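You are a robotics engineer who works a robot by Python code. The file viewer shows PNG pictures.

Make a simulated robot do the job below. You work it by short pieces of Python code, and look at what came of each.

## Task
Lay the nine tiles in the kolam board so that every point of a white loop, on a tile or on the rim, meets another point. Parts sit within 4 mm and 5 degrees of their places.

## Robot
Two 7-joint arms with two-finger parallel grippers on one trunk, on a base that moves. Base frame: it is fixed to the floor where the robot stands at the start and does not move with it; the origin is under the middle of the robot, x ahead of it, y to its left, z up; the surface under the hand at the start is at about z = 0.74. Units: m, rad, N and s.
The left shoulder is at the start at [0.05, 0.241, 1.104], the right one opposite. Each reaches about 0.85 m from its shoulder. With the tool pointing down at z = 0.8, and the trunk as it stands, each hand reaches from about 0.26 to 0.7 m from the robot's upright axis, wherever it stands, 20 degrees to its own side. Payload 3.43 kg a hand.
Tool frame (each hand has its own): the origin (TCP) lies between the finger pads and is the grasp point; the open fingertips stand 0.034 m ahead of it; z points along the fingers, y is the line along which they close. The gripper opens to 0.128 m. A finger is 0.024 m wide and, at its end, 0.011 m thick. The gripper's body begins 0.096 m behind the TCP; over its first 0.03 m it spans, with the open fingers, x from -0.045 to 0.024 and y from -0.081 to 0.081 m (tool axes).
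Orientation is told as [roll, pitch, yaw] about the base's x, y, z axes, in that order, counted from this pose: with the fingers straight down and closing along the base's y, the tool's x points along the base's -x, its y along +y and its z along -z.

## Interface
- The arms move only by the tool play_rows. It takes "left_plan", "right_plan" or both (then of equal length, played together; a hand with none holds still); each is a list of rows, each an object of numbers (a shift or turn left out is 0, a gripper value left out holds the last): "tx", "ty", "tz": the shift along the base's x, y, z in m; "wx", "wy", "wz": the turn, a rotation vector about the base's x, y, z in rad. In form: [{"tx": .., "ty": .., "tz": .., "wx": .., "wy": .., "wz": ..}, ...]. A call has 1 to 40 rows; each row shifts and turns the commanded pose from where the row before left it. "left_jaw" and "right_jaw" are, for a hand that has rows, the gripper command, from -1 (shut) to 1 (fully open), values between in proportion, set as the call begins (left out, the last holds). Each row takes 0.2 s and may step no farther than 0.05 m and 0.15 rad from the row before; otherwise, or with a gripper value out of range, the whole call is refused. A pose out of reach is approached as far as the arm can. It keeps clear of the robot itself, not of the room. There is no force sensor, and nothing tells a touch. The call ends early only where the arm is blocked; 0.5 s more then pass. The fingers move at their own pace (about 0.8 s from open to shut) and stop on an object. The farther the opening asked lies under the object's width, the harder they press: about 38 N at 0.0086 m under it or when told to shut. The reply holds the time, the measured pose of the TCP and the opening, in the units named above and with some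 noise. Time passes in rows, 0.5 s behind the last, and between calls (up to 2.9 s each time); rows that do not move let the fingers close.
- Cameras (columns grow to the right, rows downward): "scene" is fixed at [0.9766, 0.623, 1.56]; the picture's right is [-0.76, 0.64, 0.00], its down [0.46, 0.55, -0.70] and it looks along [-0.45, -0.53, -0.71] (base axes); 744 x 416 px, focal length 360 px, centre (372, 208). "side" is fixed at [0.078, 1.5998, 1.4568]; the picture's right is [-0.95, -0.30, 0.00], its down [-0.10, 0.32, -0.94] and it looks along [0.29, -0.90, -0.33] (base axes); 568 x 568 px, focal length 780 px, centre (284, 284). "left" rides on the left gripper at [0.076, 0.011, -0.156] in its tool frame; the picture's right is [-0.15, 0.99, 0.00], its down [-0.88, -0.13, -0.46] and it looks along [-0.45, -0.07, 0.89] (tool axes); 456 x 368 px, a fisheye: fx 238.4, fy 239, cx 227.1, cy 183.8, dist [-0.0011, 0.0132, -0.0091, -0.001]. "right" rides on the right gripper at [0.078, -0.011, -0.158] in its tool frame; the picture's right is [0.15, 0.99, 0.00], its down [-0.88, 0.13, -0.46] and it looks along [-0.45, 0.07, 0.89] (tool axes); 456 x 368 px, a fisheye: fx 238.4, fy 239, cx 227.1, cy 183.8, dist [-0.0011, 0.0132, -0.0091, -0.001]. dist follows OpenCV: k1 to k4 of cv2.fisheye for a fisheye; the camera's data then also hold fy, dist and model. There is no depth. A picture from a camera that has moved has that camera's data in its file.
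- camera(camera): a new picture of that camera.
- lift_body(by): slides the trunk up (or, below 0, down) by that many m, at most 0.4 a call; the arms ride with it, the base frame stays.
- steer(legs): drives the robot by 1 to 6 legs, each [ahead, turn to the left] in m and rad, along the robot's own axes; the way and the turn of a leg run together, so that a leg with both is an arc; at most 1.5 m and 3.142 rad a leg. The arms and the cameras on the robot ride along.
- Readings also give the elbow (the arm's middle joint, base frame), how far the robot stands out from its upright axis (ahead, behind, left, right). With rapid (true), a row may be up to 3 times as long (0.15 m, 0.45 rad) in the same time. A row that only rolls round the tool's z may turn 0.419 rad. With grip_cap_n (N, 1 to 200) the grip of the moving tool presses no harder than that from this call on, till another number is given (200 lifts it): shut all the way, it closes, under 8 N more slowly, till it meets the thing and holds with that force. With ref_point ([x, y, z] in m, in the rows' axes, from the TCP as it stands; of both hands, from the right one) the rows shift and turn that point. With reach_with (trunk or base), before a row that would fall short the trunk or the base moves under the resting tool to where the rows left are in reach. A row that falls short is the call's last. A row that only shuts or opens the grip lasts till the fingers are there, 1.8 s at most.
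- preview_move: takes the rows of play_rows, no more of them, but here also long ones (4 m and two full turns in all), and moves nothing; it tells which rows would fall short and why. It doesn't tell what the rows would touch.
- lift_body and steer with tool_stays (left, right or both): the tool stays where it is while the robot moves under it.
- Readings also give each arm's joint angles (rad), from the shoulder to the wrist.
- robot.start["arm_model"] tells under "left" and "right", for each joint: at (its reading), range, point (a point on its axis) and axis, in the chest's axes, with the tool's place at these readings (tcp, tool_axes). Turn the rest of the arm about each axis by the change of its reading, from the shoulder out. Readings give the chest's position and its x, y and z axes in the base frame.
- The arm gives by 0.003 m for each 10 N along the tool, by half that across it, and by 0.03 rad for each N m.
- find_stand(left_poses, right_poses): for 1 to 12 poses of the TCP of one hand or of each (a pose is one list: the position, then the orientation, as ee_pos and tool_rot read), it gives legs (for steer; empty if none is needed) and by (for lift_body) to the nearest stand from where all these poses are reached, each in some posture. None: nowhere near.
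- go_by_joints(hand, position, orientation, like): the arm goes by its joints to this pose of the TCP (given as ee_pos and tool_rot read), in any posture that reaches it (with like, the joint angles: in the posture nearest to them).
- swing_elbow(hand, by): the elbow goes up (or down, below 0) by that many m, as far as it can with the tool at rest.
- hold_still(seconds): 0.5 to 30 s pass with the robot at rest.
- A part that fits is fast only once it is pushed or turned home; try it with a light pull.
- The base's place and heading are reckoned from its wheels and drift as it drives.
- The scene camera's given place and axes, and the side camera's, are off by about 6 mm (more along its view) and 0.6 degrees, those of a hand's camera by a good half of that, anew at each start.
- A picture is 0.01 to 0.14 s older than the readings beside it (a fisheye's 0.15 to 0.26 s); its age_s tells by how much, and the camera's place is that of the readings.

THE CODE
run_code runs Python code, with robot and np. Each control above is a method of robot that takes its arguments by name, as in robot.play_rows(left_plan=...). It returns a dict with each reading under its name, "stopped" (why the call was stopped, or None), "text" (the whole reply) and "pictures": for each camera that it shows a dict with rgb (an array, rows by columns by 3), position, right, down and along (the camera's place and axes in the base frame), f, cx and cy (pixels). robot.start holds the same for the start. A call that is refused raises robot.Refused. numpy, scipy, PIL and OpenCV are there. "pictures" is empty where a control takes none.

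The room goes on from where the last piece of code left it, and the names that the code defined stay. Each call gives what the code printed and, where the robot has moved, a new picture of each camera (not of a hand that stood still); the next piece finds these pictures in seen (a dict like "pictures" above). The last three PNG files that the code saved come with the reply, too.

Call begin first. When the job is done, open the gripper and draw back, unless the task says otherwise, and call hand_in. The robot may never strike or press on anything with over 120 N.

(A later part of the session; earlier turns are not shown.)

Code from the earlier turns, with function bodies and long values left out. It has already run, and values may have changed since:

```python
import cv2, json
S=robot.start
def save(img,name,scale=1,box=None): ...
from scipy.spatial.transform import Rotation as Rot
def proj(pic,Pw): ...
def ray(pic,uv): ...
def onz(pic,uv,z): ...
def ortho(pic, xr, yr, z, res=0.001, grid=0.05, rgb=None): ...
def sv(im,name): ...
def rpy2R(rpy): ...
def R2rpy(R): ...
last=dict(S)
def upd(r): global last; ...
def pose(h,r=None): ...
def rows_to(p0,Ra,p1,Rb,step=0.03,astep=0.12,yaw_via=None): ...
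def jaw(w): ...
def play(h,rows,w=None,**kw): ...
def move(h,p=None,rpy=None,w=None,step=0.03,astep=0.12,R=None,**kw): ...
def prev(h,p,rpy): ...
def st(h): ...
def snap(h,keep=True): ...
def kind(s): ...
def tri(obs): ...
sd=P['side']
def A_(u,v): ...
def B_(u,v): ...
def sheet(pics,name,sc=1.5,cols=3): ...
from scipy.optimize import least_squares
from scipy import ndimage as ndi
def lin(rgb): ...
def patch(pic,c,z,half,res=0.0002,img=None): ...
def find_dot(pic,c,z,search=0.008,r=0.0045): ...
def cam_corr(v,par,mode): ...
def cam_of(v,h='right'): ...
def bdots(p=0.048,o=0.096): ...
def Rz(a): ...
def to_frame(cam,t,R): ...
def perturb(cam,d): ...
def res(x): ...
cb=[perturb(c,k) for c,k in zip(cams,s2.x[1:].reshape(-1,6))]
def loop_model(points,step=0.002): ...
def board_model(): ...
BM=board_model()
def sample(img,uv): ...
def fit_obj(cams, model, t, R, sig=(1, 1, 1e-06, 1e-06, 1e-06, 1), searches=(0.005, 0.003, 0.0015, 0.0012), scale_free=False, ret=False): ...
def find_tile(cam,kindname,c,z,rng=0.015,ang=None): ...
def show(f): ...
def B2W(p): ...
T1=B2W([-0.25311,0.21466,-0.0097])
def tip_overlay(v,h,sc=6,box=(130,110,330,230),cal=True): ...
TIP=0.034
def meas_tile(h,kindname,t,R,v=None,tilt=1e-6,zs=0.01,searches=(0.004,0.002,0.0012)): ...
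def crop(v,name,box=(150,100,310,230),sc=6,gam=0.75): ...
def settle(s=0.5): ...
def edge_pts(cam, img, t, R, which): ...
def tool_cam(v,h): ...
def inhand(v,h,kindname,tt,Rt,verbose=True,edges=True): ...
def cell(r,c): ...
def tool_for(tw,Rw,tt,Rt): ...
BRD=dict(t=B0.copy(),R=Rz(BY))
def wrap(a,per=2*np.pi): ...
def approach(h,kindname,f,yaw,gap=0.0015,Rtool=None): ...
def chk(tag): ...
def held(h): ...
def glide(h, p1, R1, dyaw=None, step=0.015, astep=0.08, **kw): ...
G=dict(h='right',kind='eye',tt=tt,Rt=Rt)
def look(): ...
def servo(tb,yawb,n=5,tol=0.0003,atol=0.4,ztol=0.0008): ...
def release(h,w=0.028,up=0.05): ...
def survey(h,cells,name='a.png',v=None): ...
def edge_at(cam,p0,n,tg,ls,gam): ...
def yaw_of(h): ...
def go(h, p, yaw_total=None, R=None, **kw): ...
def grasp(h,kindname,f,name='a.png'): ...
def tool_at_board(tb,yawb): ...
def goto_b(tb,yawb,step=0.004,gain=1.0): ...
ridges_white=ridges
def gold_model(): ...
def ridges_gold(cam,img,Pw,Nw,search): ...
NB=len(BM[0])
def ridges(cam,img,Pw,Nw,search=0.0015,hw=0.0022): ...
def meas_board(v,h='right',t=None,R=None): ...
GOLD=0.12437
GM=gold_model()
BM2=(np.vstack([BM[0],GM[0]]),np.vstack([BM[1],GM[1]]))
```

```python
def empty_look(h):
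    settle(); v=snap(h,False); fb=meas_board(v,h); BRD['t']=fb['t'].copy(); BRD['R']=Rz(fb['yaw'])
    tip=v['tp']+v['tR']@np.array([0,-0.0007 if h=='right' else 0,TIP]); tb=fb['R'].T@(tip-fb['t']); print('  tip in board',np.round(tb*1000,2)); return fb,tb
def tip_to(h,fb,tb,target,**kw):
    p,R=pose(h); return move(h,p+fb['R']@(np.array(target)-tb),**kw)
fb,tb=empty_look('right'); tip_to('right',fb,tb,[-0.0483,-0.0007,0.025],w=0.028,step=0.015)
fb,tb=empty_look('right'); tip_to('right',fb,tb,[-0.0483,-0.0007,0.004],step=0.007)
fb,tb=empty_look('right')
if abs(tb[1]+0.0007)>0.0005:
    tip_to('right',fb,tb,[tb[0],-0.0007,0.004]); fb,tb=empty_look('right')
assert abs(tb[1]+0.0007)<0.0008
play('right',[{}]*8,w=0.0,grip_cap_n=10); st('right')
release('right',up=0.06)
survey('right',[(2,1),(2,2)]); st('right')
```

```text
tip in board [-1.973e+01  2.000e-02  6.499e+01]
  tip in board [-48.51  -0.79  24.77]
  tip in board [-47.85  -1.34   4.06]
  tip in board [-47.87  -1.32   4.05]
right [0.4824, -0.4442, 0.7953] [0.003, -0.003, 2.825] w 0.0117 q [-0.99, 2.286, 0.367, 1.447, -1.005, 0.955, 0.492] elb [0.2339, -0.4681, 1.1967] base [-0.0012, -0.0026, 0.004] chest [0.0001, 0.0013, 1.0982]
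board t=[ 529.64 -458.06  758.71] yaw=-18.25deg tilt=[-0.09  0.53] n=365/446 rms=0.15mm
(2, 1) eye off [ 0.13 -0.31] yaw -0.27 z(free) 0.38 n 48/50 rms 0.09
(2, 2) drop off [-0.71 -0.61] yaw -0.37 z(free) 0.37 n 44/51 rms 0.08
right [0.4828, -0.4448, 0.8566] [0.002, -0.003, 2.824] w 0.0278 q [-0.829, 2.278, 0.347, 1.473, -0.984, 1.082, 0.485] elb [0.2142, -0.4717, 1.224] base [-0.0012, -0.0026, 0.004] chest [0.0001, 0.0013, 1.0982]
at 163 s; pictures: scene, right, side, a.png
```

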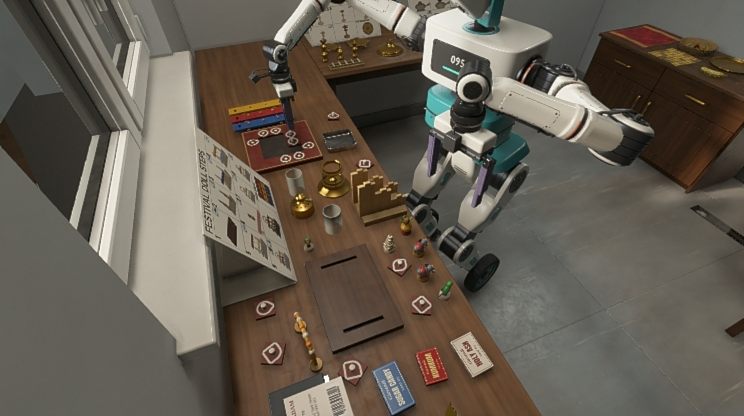

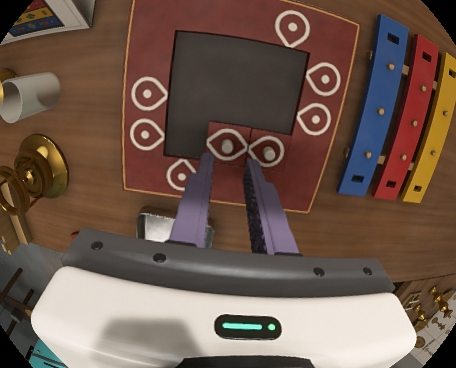

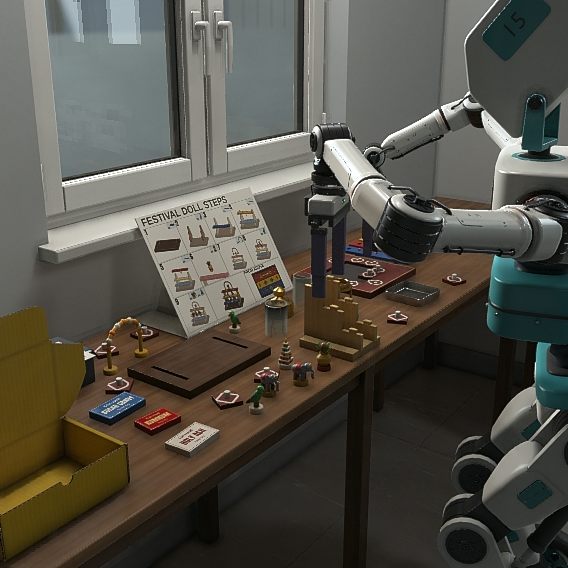

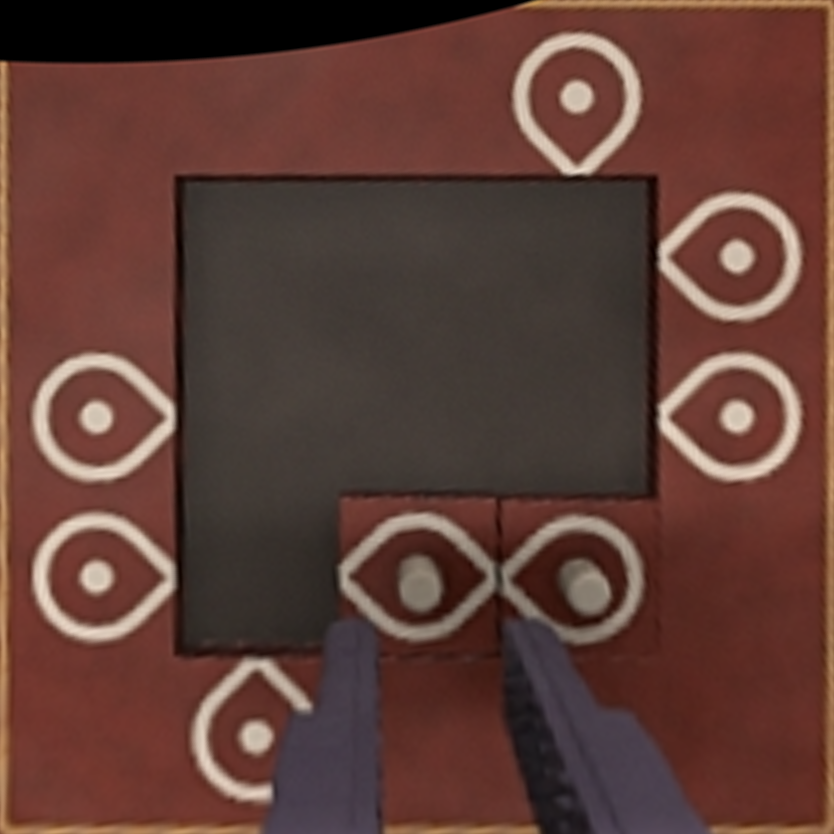

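```python
go('right',[T1[0],T1[1],0.865],wrap(-3.065-yaw_of('right')),step=0.04,w=0.03); settle(); st('right')
f=meas_tile('right','diamond',T1,Rz(np.radians(4.4))); print(show(f))
f=approach('right','diamond',f,f['yaw']-np.pi); st('right')
assert abs(f['tt'][0])<0.003 and abs(f['tt'][1])<0.002 and f['tt'][2]<0.0368
grasp('right','diamond',f)
```

```text
right [0.3552, -0.1747, 0.8633] [0.005, 0.001, -3.067] w 0.03 q [-0.887, 2.505, 0.792, 2.201, -1.279, 1.026, 1.194] elb [0.2604, -0.4123, 1.252] base [-0.0012, -0.0026, 0.004] chest [0.0005, 0.0007, 1.0989]
t=[ 354.74 -172.72  748.65] yaw=4.14deg tilt=[0. 0.] n=48/48 rms=0.07mm
t=[ 354.87 -171.36  749.77] yaw=4.32deg tilt=[0. 0.] n=40/48 rms=0.06mm [-0.1 -1.2 63.4]
t=[ 354.52 -171.28  747.98] yaw=4.22deg tilt=[-0.  0.] n=32/48 rms=0.07mm [-0.5 -0.4 41.2]
t=[ 355.23 -170.86  749.1 ] yaw=4.38deg tilt=[0. 0.] n=31/48 rms=0.07mm [ 0.1  0.3 35.1]
right [0.3551, -0.1704, 0.7842] [0.005, -0.001, -3.076] w 0.03 q [-1.094, 2.574, 0.726, 2.162, -1.518, 0.894, 1.337] elb [0.2936, -0.3967, 1.2099] base [-0.0012, -0.0026, 0.004] chest [0.0005, -0.0003, 1.0987]
inhand t [ 0.19 -0.62 35.3 ] yaw -179.70 edge off 0.11 [(0, 21, -0.09, 0.19), (1, 27, 0.07, 0.15), (2, 12, -0.16, 0.15)]
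inhand t [ 0.23 -0.61 35.3 ] yaw -179.53 edge off 0.09 [(0, 22, -0.1, 0.19), (1, 27, 0.1, 0.18), (2, 12, -0.17, 0.16), (4, 3, -0.14, 0.11)]
right [0.3538, -0.1712, 0.7884] [0.005, -0.001, -3.076] w 0.0112 q [-1.084, 2.569, 0.73, 2.166, -1.508, 0.899, 1.332] elb [0.2953, -0.3998, 1.2113] base [-0.0012, -0.0026, 0.004] chest [0.0005, -0.0003, 1.0987]
at 177 s; pictures: scene, right, side, a.png
```

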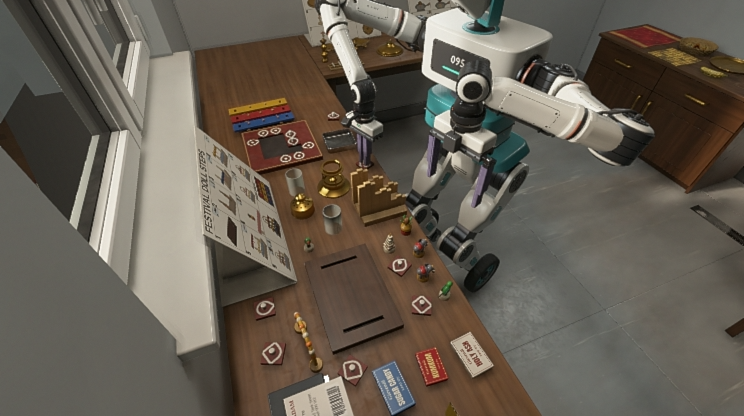

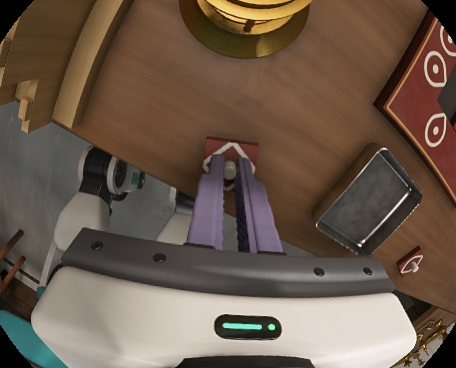

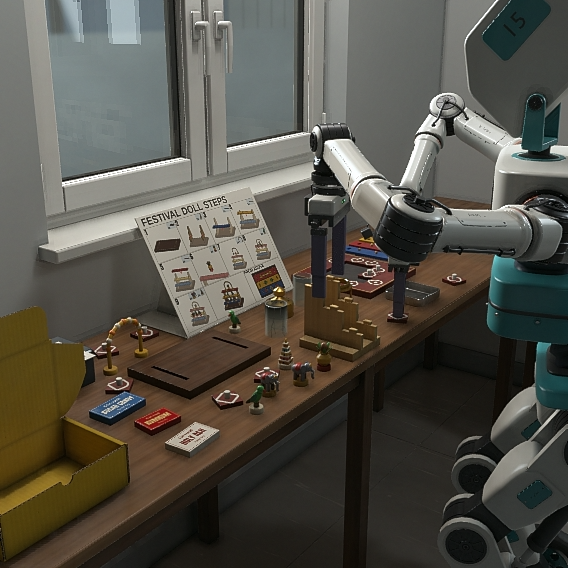

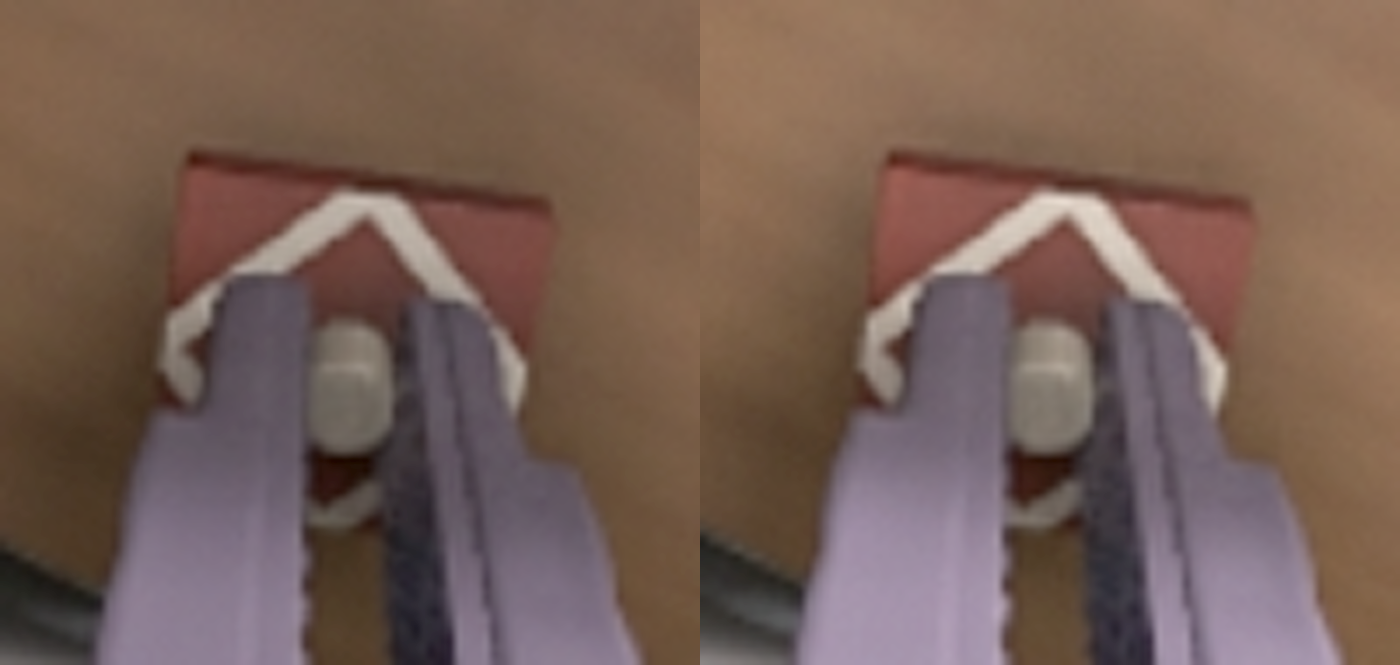

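```python
p,R=pose('right')
go('right',[p[0]+0.01,p[1]-0.02,0.815],0,step=0.008); held('right')
go('right',[0.45,-0.27,0.822],-0.2,step=0.025); held('right')
p,R=tool_at_board([-0.04,0.0478,0.027],0); go('right',p,R=R,step=0.025); held('right'); st('right')
look(); inhand(G['v'],'right',G['kind'],G['tt'],G['Rt'])
goto_b([-0.044,0.0478,0.013],0,step=0.006); look()
ok=servo(np.array([-0.044,0.0478,0.0115]),0,tol=0.0004,ztol=0.0012); print(ok)
crop(G['v'],'a.png',(130,70,330,250),5);
```

```text
right [0.5045, -0.3966, 0.8204] [0.007, 0.0, 2.815] w 0.0112 q [-1.061, 2.293, 0.606, 1.452, -1.131, 1.087, 0.656] elb [0.2452, -0.4673, 1.1893] base [-0.0012, -0.0026, 0.004] chest [0.0006, -0.0004, 1.0994]
  tile in board [-41.75  48.51  27.59] yaw -0.03 tilt [ 0.19 -0.35] | board n 360 rms 0.16
inhand t [ 0.15 -0.83 35.3 ] yaw -179.28 edge off 0.46 [(0, 18, -0.06, 0.09), (1, 12, 0.33, 0.52), (4, 5, -0.22, 0.19)]
  tile in board [-43.62  48.46  13.02] yaw -0.03 tilt [ 0.18 -0.37] | board n 354 rms 0.14
  tile in board [-43.52  48.32  11.86] yaw -0.08 tilt [0.36 0.1 ] | board n 354 rms 0.14
  tile in board [-43.73  47.34  11.62] yaw -0.05 tilt [0.4  0.06] | board n 355 rms 0.14
  tile in board [-44.5   47.67  11.11] yaw -0.06 tilt [-0.07  0.23] | board n 354 rms 0.14
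  tile in board [-44.48  47.71  11.14] yaw -0.05 tilt [-0.07  0.24] | board n 354 rms 0.14
  tile in board [-43.68  47.91  11.42] yaw -0.04 tilt [-0.06  0.23] | board n 354 rms 0.16
True
at 189 s; pictures: scene, right, side, a.png
```

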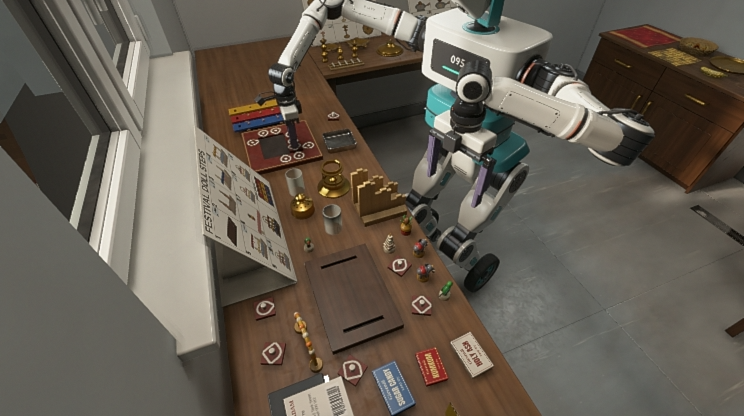

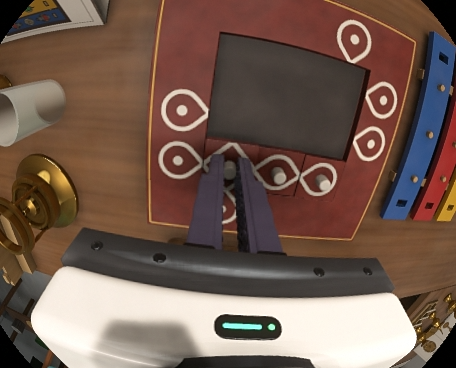

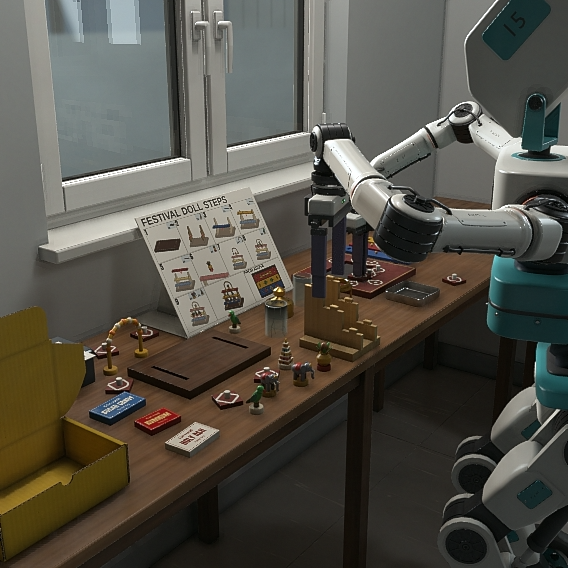

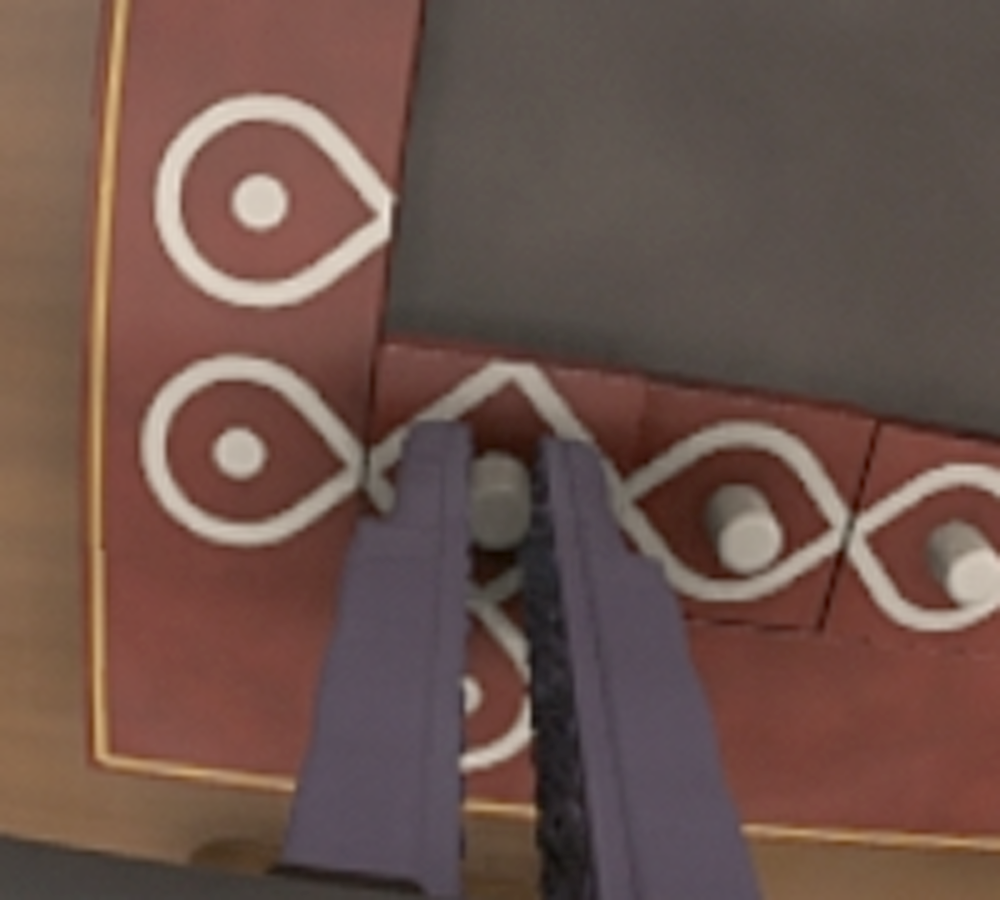

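```python
def insert(xy_in,xy_fin,yawb):
    goto_b([xy_in[0],xy_in[1],0.007],yawb,step=0.002); look()
    t_,R_=inhand(G['v'],G['h'],G['kind'],G['tt'],G['Rt'])
    assert G['tb'][2]<0.0083 and np.linalg.norm(t_-G['tt'])<0.0009, 'blocked?'
    goto_b([xy_in[0],xy_in[1],0.003],yawb,step=0.002); look()
    t_,R_=inhand(G['v'],G['h'],G['kind'],G['tt'],G['Rt'])
    assert G['tb'][2]<0.0045 and np.linalg.norm(t_-G['tt'])<0.0009, 'blocked?'
    goto_b([xy_fin[0],xy_fin[1],0.002],yawb,step=0.002); look()
    goto_b([xy_fin[0],xy_fin[1],0.0002],yawb,step=0.002); look()
    assert G['tb'][2]<0.0015
insert([-0.044,0.0478],[-0.0486,0.0485],0)
release('right',up=0.06)
go('right',BRD['t']+BRD['R']@np.array([-0.05,0.0,0.11]),0,step=0.03,w=0.128); settle()
survey('right',[(2,0),(2,1),(2,2)]); st('right')
```

```text
tile in board [-43.52  47.96   7.6 ] yaw -0.05 tilt [-0.07  0.23] | board n 357 rms 0.15
inhand t [ 0.39 -0.59 35.3 ] yaw -179.90 edge off 0.15 [(0, 18, -0.21, 0.21), (1, 22, 0.1, 0.21), (2, 8, -0.21, 0.11)]
  tile in board [-44.3   47.44   2.36] yaw -0.05 tilt [-0.05  0.27] | board n 352 rms 0.14
inhand t [ 0.39 -0.59 35.3 ] yaw -179.76 edge off 0.12 [(0, 20, -0.14, 0.26), (1, 27, 0.13, 0.24), (2, 12, -0.11, 0.08), (4, 2, -0.61, 0.03)]
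  tile in board [-48.31  48.1    2.2 ] yaw -0.09 tilt [-0.14  0.28] | board n 351 rms 0.14
  tile in board [-48.4   48.77   0.83] yaw -0.13 tilt [-0.25  0.27] | board n 347 rms 0.13
board t=[ 529.02 -458.74  757.13] yaw=-18.33deg tilt=[0.07 0.5 ] n=378/446 rms=0.18mm
(2, 0) diamond off [-0.72  0.94] yaw 0.09 z(free) 0.80 n 48/48 rms 0.09
(2, 1) eye off [ 0.15 -0.39] yaw -0.31 z(free) 0.57 n 50/50 rms 0.09
(2, 2) drop off [-0.68 -0.68] yaw 0.15 z(free) 0.12 n 51/51 rms 0.07
right [0.4827, -0.442, 0.8673] [-0.009, -0.004, 2.815] w 0.1282 q [-0.89, 2.164, 0.559, 1.48, -1.138, 1.211, 0.562] elb [0.2037, -0.4933, 1.1999] base [-0.0012, -0.0026, 0.004] chest [0.0005, -0.0005, 1.0996]
at 200 s; pictures: scene, right, side, a.png
```

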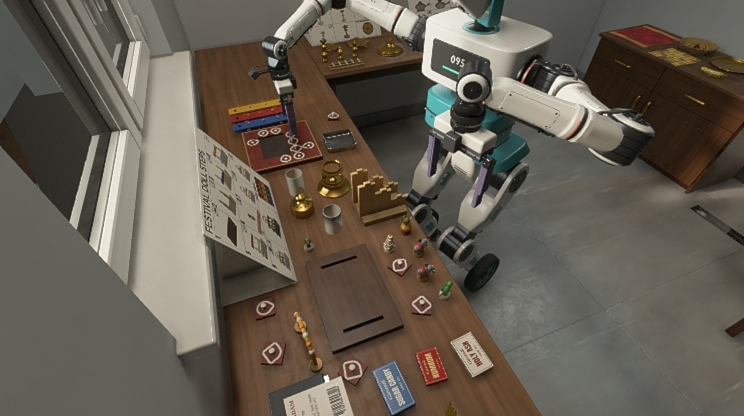

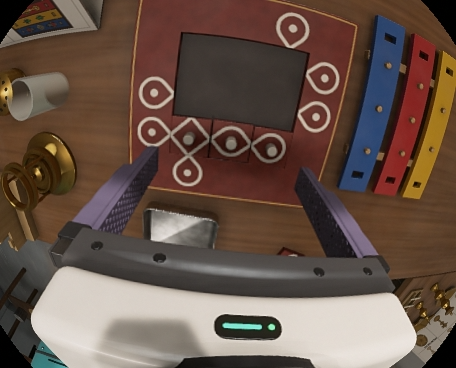

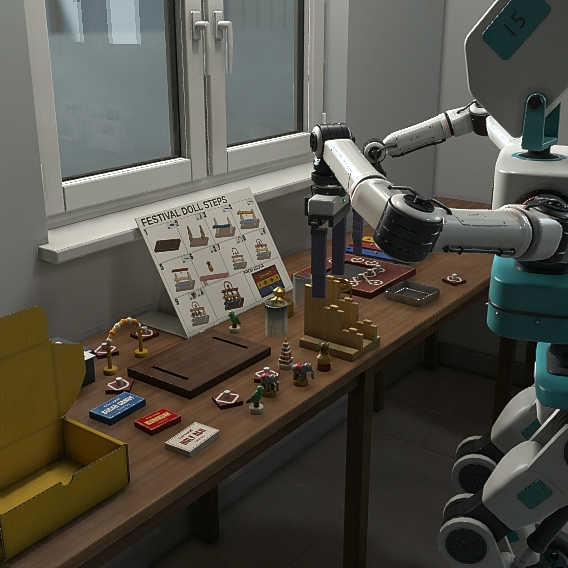

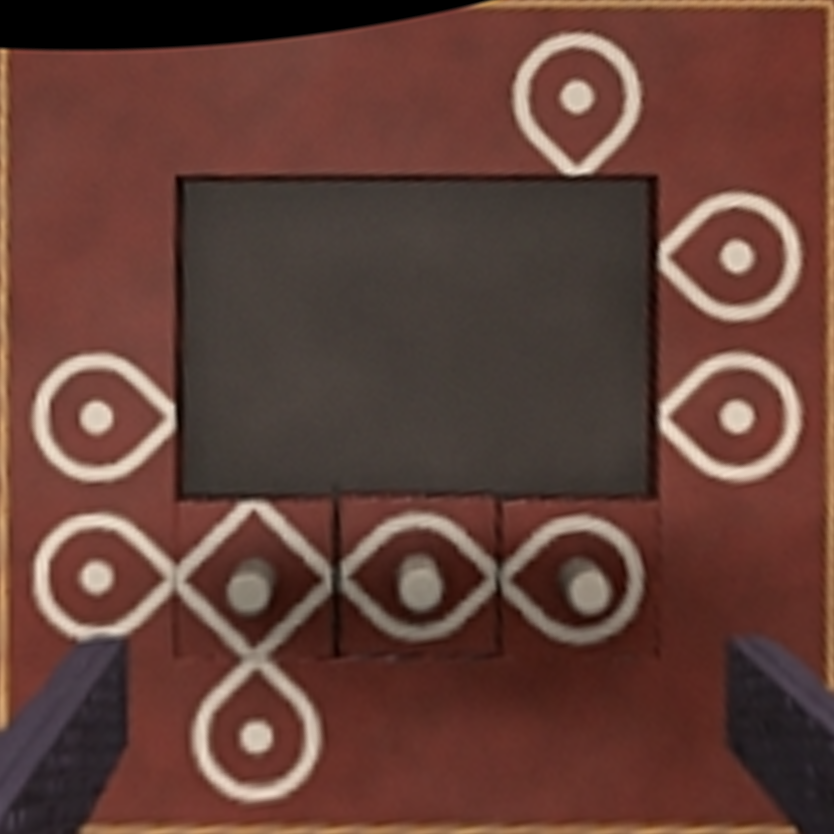

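```python
TY=-0.312
def UV(p): 
    p=np.asarray(p,float); q=Rz(TY).T@np.r_[p[:2],0]; return np.r_[q[:2],p[2:]]
def XY(u,v,z=0): return Rz(TY)@np.array([u,v,z],float)
go('right',[0.36,-0.36,0.95],wrap(-1.6-yaw_of('right')),step=0.04,astep=0.14)
go('right',[0.30,-0.30,1.0],wrap(-0.4-yaw_of('right')),step=0.04,astep=0.14); settle(); st('right')
vr=snap('right',False); vl=snap('left',False)
def tcam(c): return to_frame(c,np.zeros(3),Rz(TY))
sv(np.hstack([cv2.resize(vr['rgb'],None,fx=2,fy=2),cv2.resize(vl['rgb'],None,fx=2,fy=2)]),'a.png')
def bright(im,g=0.6): return np.clip((im/255.)**g*255,0,255).astype(np.uint8)
sv(bright(np.vstack([ortho(tcam(cam_of(vr)),(-0.3,0.6),(-1.2,1.2),0.02,0.002,grid=0.1),ortho(tcam(vl),(-0.3,0.6),(-1.2,1.2),0.02,0.002,grid=0.1)])),'b.png')
sv(bright(cv2.resize(robot.camera(camera='side')['pictures']['side']['rgb'][250:,150:],None,fx=3,fy=3,interpolation=cv2.INTER_CUBIC),0.5),'c.png')
```

```text
right [0.301, -0.3, 1.0004] [0.003, 0.0, -0.397] w 0.1282 q [-0.405, 1.909, 0.834, 2.274, -1.07, 1.66, -1.815] elb [0.1091, -0.5324, 1.1979] base [-0.0012, -0.0026, 0.004] chest [-0.0009, -0.0009, 1.0982]
at 208 s; pictures: scene, right, side, a.png, b.png, c.png
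```

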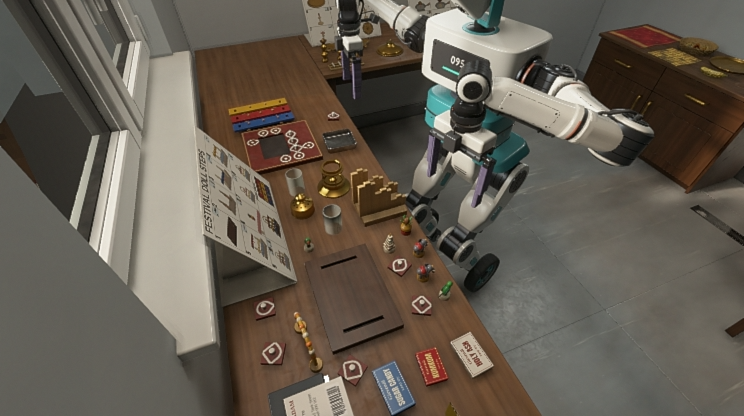

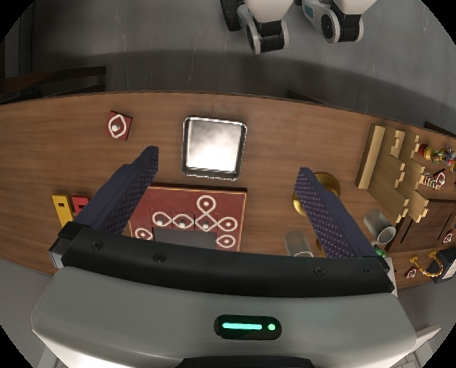

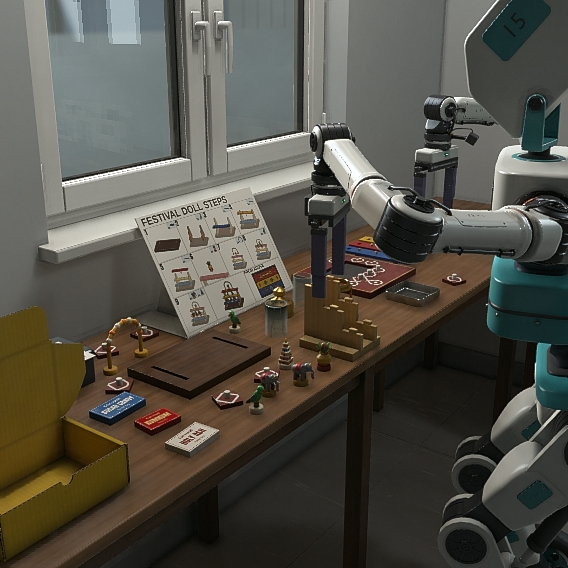

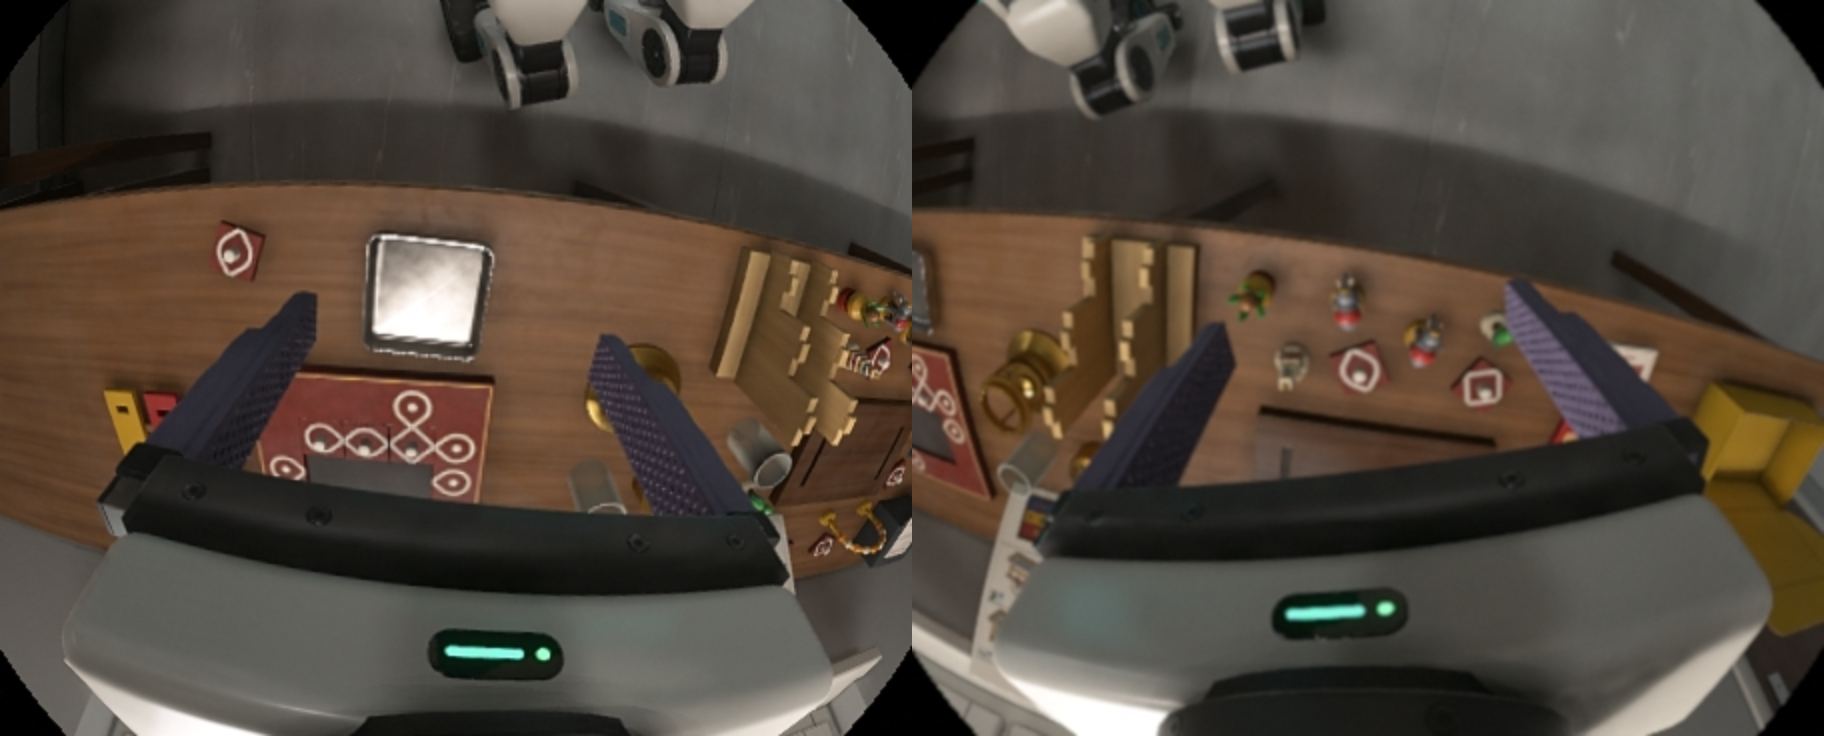

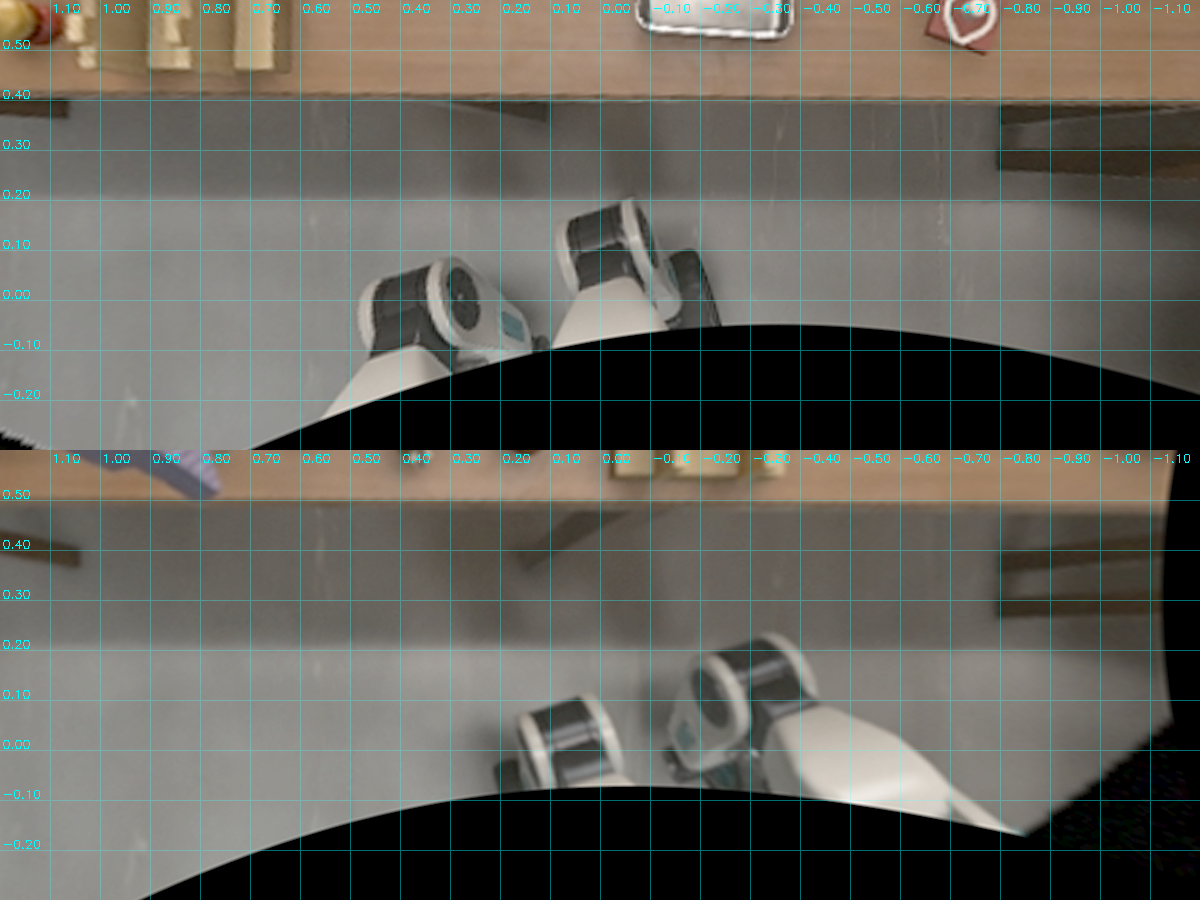

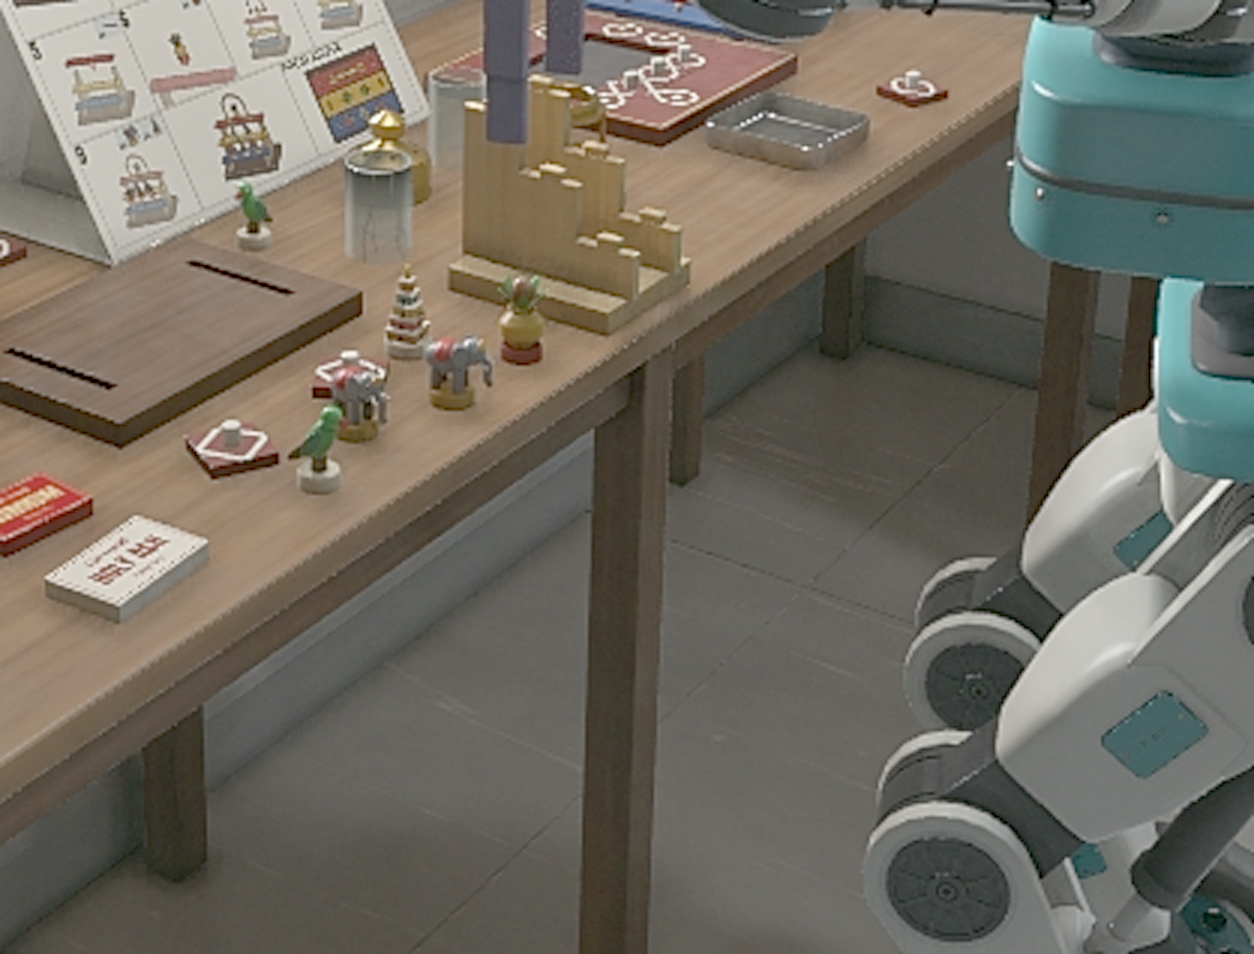

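```python
def ony(pic,uv,y):
    d=ray(pic,np.array(uv,float)); return pic['position']+d*(y-pic['position'][1])/d[1]
C_=lambda a,b:(150+a/3,250+b/3)
print('knee front L',[np.round(ony(sd,C_(864,870),y),3) for y in (0.1,0.15)])
print('knee front R',[np.round(ony(sd,C_(905,670),y),3) for y in (-0.06,-0.15)])
print('belly front',[np.round(ony(sd,C_(1011,215),y),3) for y in (-0.1,0,0.1)])
print('belly low',[np.round(ony(sd,C_(1080,268),y),3) for y in (0.1,)])
print('knee tri',tri([(cam_of(vr),(655/2,46/2)),(vl,((1232-912)/2,38/2))]))
AM=S['arm_model']
def fk(h,q,links=False):
    m=AM[h]; R=np.eye(3); t=np.zeros(3); pts=[]
    for i in range(7):
        p=np.array(m['point'][i]); ax=np.array(m['axis'][i]); ax=ax/np.linalg.norm(ax)
        pts.append(R@p+t)
        Ri=Rot.from_rotvec(ax*(q[i]-m['at'][i])).as_matrix(); t=R@(p-Ri@p)+t; R=R@Ri
    P_=R@np.array(m['tcp'])+t; RR=R@np.array(m['tool_axes']).T
    return (P_,RR,pts) if links else (P_,RR)
for h in ('left','right'):
    p,R,pts=fk(h,last[h+'_joint angles'],True); print(h,np.round(p+last['chest position'],4),last[h+'_ee_pos'],np.round(R2rpy(R),3),np.round(pts[3]+last['chest position'],3),last[h+'_elbow'])
def ik(h,p,R,q0,wq=0.01):
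    lo,hi=np.array(AM[h]['range']).T
    def res(q):
        a,b=fk(h,q); return np.r_[(a-p)*10,Rot.from_matrix(b@R.T).as_rotvec(),wq*(q-q0)]
    s=least_squares(res,np.clip(q0,lo+0.03,hi-0.03),bounds=(lo+0.02,hi-0.02),max_nfev=60)
    a,b=fk(h,s.x); return s.x,np.linalg.norm(a-p),np.linalg.norm(Rot.from_matrix(b@R.T).as_rotvec())
```

```text
knee front L [array([0.191, 0.1  , 0.329]), array([0.187, 0.15 , 0.367])]
knee front R [array([ 0.183, -0.06 ,  0.405]), array([ 0.189, -0.15 ,  0.348])]
belly front [array([ 0.136, -0.1  ,  0.788]), array([0.132, 0.   , 0.828]), array([0.129, 0.1  , 0.867])]
belly low [array([0.082, 0.1  , 0.835])]
knee tri (array([0.12648423, 0.08607282, 0.3924415 ]), [array([-0.1,  1.9]), array([ 0., -2.])])
left [0.4209 0.2503 1.0008] [0.4209, 0.2513, 1.0002] [0.005 0.005 0.001] [0.245 0.476 1.15 ] [0.2446, 0.4773, 1.1506]
right [ 0.2998 -0.301   1.001 ] [0.301, -0.3, 1.0004] [ 0.002  0.001 -0.398] [ 0.107 -0.53   1.2  ] [0.1091, -0.5324, 1.1979]
at 208 s; pictures: none, as the robot has not moved
```

```python
move('left',[0.50,0.36,1.0],[0,0,0.4]); settle(); st('left')
def plane_view(cam,o,a,b,ra,rb,res=0.0005):
    A,B=np.meshgrid(np.arange(ra[0],ra[1],res),np.arange(rb[0],rb[1],res))
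    uv=proj(cam,o+A[...,None]*a+B[...,None]*b).astype(np.float32); im=cv2.remap(np.ascontiguousarray(cam['rgb']),uv[...,0],uv[...,1],cv2.INTER_CUBIC); im=bright(im,0.7); ov=im.copy()
    for g in np.arange(np.ceil(ra[0]/0.05)*0.05,ra[1],0.05):
        c=int((g-ra[0])/res); cv2.line(ov,(c,0),(c,im.shape[0]),(0,255,255),1); cv2.putText(ov,'%.2f'%g,(c+2,12),0,0.4,(0,255,255),1)
    for g in np.arange(np.ceil(rb[0]/0.05)*0.05,rb[1],0.05):
        c=int((g-rb[0])/res); cv2.line(ov,(0,c),(im.shape[1],c),(0,255,255),1); cv2.putText(ov,'%.2f'%g,(2,c-2),0,0.4,(0,255,255),1)
    return cv2.addWeighted(im,0.5,ov,0.5,0)
sdp=robot.camera(camera='side')['pictures']['side']; p,R=pose('left')
i1=plane_view(sdp,p,R[:,0],R[:,2],(-0.15,0.2),(-0.35,0.06))
move('left',[0.50,0.36,1.0],[0,0,1.9],w=0.03); settle(); st('left')
sdp=robot.camera(camera='side')['pictures']['side']; p,R=pose('left')
i2=plane_view(sdp,p,R[:,1],R[:,2],(-0.17,0.18),(-0.35,0.06))
sv(np.hstack([i1,i2]),'a.png')
```

```text
left [0.4997, 0.3601, 1.0] [-0.007, -0.004, 0.398] w 0.1281 q [1.799, 0.96, -1.475, 1.445, -1.471, 1.861, -2.236] elb [0.2383, 0.486, 1.1435] base [-0.0012, -0.0026, 0.004] chest [0.0001, -0.0014, 1.0989]
left [0.5018, 0.36, 0.9998] [0.005, 0.0, 1.901] w 0.0293 q [1.826, 0.949, -1.513, 1.433, -1.452, 1.855, -0.735] elb [0.2371, 0.4824, 1.1494] base [-0.0012, -0.0026, 0.004] chest [0.0009, -0.0006, 1.0996]
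at 213 s; pictures: scene, left, side, a.png
```

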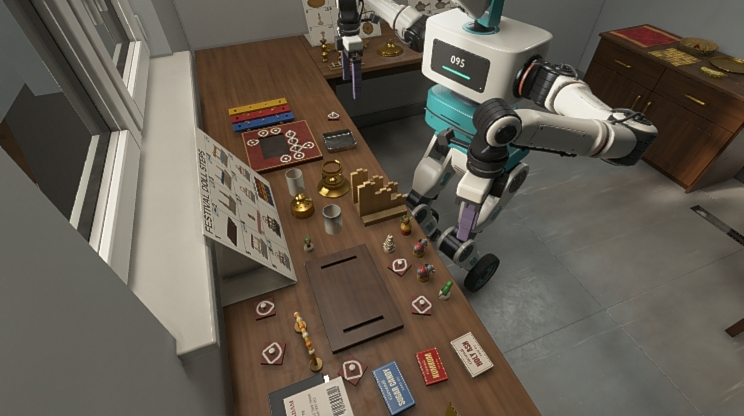

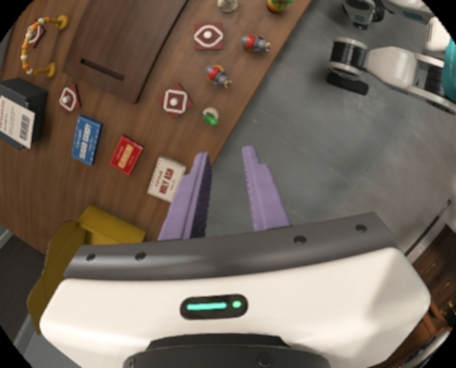

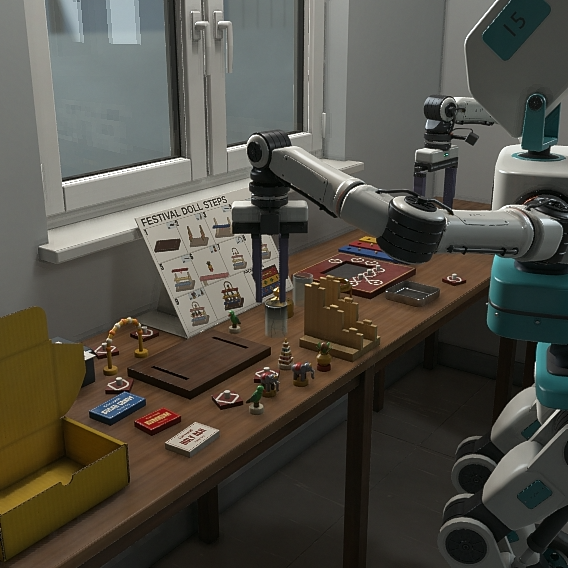

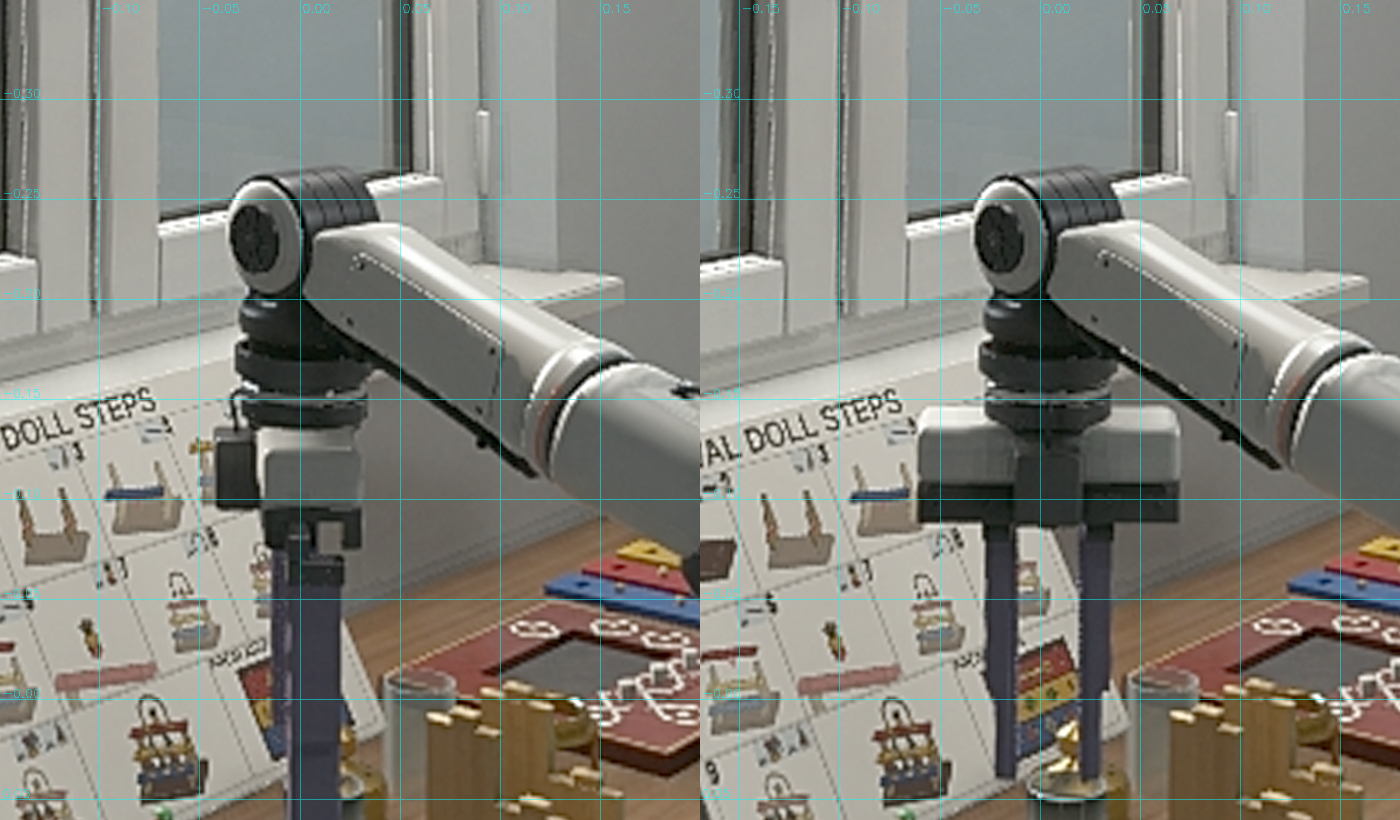

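```python
def tilt_R(yaw,tilt):  # lean towards the camera side (tool +x); in the frame in which yaw is given
    return Rz(yaw)@rpy2R([0,-tilt,0])
def test_stand(h,u0,v0,hd,cz,tasks,q0):
    for nm,(tip,yaw,tilt) in tasks.items():
        R=tilt_R(yaw,tilt); p=np.array(tip)-R[:,2]*TIP
        pc=Rz(hd).T@(p-[u0,v0,cz]); Rc=Rz(hd).T@R
        q,e,ea=ik(h,pc,Rc,np.array(q0)); pts=fk(h,q,True)[2]
        print('  %-8s err %.3f %.2f'%(nm,e,ea),np.round(q,2),'elbow',np.round(Rz(hd)@pts[3]+[u0,v0,cz],2))
tasks={'T9':([0.818,0.496,0.752],0,0.15),'T9up':([0.80,0.496,0.87],0,0.15),'T8':([0.816,0.376,0.752],-0.6,0.26),'T8b':([0.816,0.376,0.752],-0.8,0.3),'T7':([0.664,0.599,0.75],0,0),'T5':([0.459,0.511,0.75],0,0),'T6':([0.46,0.388,0.75],0,0),
'S1':([0.385,0.03,0.75],0,0),'S2':([0.44,-0.10,0.75],0,0),'S3':([0.5,-0.10,0.75],0,0),'high':([0.45,0.15,0.92],0,0)}
for stand in ((0.07,0.23,-0.45,1.10),(0.07,0.23,-0.6,1.10)):
    print(stand); test_stand('left',*stand,tasks,[1.8,0.6,-1.5,1.2,-1.45,1.8,-1.5])
```

```text
(0.07, 0.23, -0.45, 1.1)
  T9       err 0.000 0.00 [ 1.42  1.01 -1.62  0.89 -1.58  1.25 -2.8 ] elbow [0.49 0.57 1.07]
  T9up     err 0.000 0.00 [ 1.67  1.1  -1.6   1.07 -1.62  1.51 -2.73] elbow [0.48 0.6  1.11]
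  T8       err 0.002 0.10 [ 1.56  0.97 -1.86  1.18 -1.57  1.01 -2.98] elbow [0.5  0.56 1.09]
  T8b      err 0.005 0.22 [ 1.74  0.98 -2.18  1.32 -1.57  0.8  -2.98] elbow [0.49 0.57 1.12]
  T7       err 0.000 0.00 [ 1.51  1.52 -1.76  1.45 -1.54  1.32 -2.76] elbow [0.39 0.69 1.09]
  T5       err 0.000 0.00 [ 1.48  1.91 -1.84  2.37 -1.81  1.31 -2.21] elbow [0.27 0.73 1.1 ]
  T6       err 0.000 0.00 [ 1.47  1.44 -1.81  2.41 -1.84  1.36 -1.7 ] elbow [0.4  0.68 1.09]
  S1       err 0.000 0.00 [ 1.42  0.11 -1.67  1.68 -1.73  1.47 -1.1 ] elbow [0.5  0.3  1.05]
  S2       err 0.000 0.00 [ 1.44 -0.31 -1.67  0.82 -1.63  1.44 -1.55] elbow [0.43 0.2  1.06]
  S3       err 0.000 0.00 [ 1.43 -0.38 -1.66  0.5  -1.6   1.44 -1.8 ] elbow [0.41 0.19 1.06]
  high     err 0.000 0.00 [ 1.75  0.55 -1.47  1.97 -1.36  1.69 -1.25] elbow [0.53 0.44 1.15]
(0.07, 0.23, -0.6, 1.1)
  T9       err 0.000 0.00 [ 1.44  1.29 -1.68  1.07 -1.55  1.21 -2.75] elbow [0.5  0.58 1.08]
  T9up     err 0.000 0.00 [ 1.69  1.38 -1.6   1.22 -1.64  1.53 -2.7 ] elbow [0.48 0.61 1.11]
  T8       err 0.002 0.07 [ 1.61  1.23 -1.91  1.32 -1.57  1.   -2.98] elbow [0.51 0.57 1.1 ]
  T8b      err 0.004 0.20 [ 1.96  1.22 -2.42  1.44 -1.57  0.78 -2.98] elbow [0.51 0.57 1.13]
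  T7       err 0.000 0.00 [ 1.57  1.78 -1.83  1.53 -1.56  1.32 -2.79] elbow [0.38 0.68 1.09]
  T5       err 0.000 0.00 [ 1.45  2.21 -1.86  2.42 -1.82  1.27 -2.3 ] elbow [0.26 0.71 1.11]
  T6       err 0.001 0.02 [ 1.48  1.72 -1.87  2.49 -1.86  1.34 -1.73] elbow [0.4  0.67 1.1 ]
  S1       err 0.000 0.00 [ 1.41  0.29 -1.66  1.83 -1.75  1.48 -0.99] elbow [0.53 0.29 1.05]
  S2       err 0.000 0.00 [ 1.44 -0.06 -1.66  1.09 -1.65  1.44 -1.38] elbow [0.48 0.2  1.06]
  S3       err 0.000 0.00 [ 1.45 -0.06 -1.65  0.9  -1.63  1.44 -1.58] elbow [0.48 0.2  1.06]
  high     err 0.000 0.00 [ 1.76  0.75 -1.47  2.11 -1.33  1.69 -1.15] elbow [0.55 0.43 1.15]
at 213 s; pictures: none, as the robot has not moved
```

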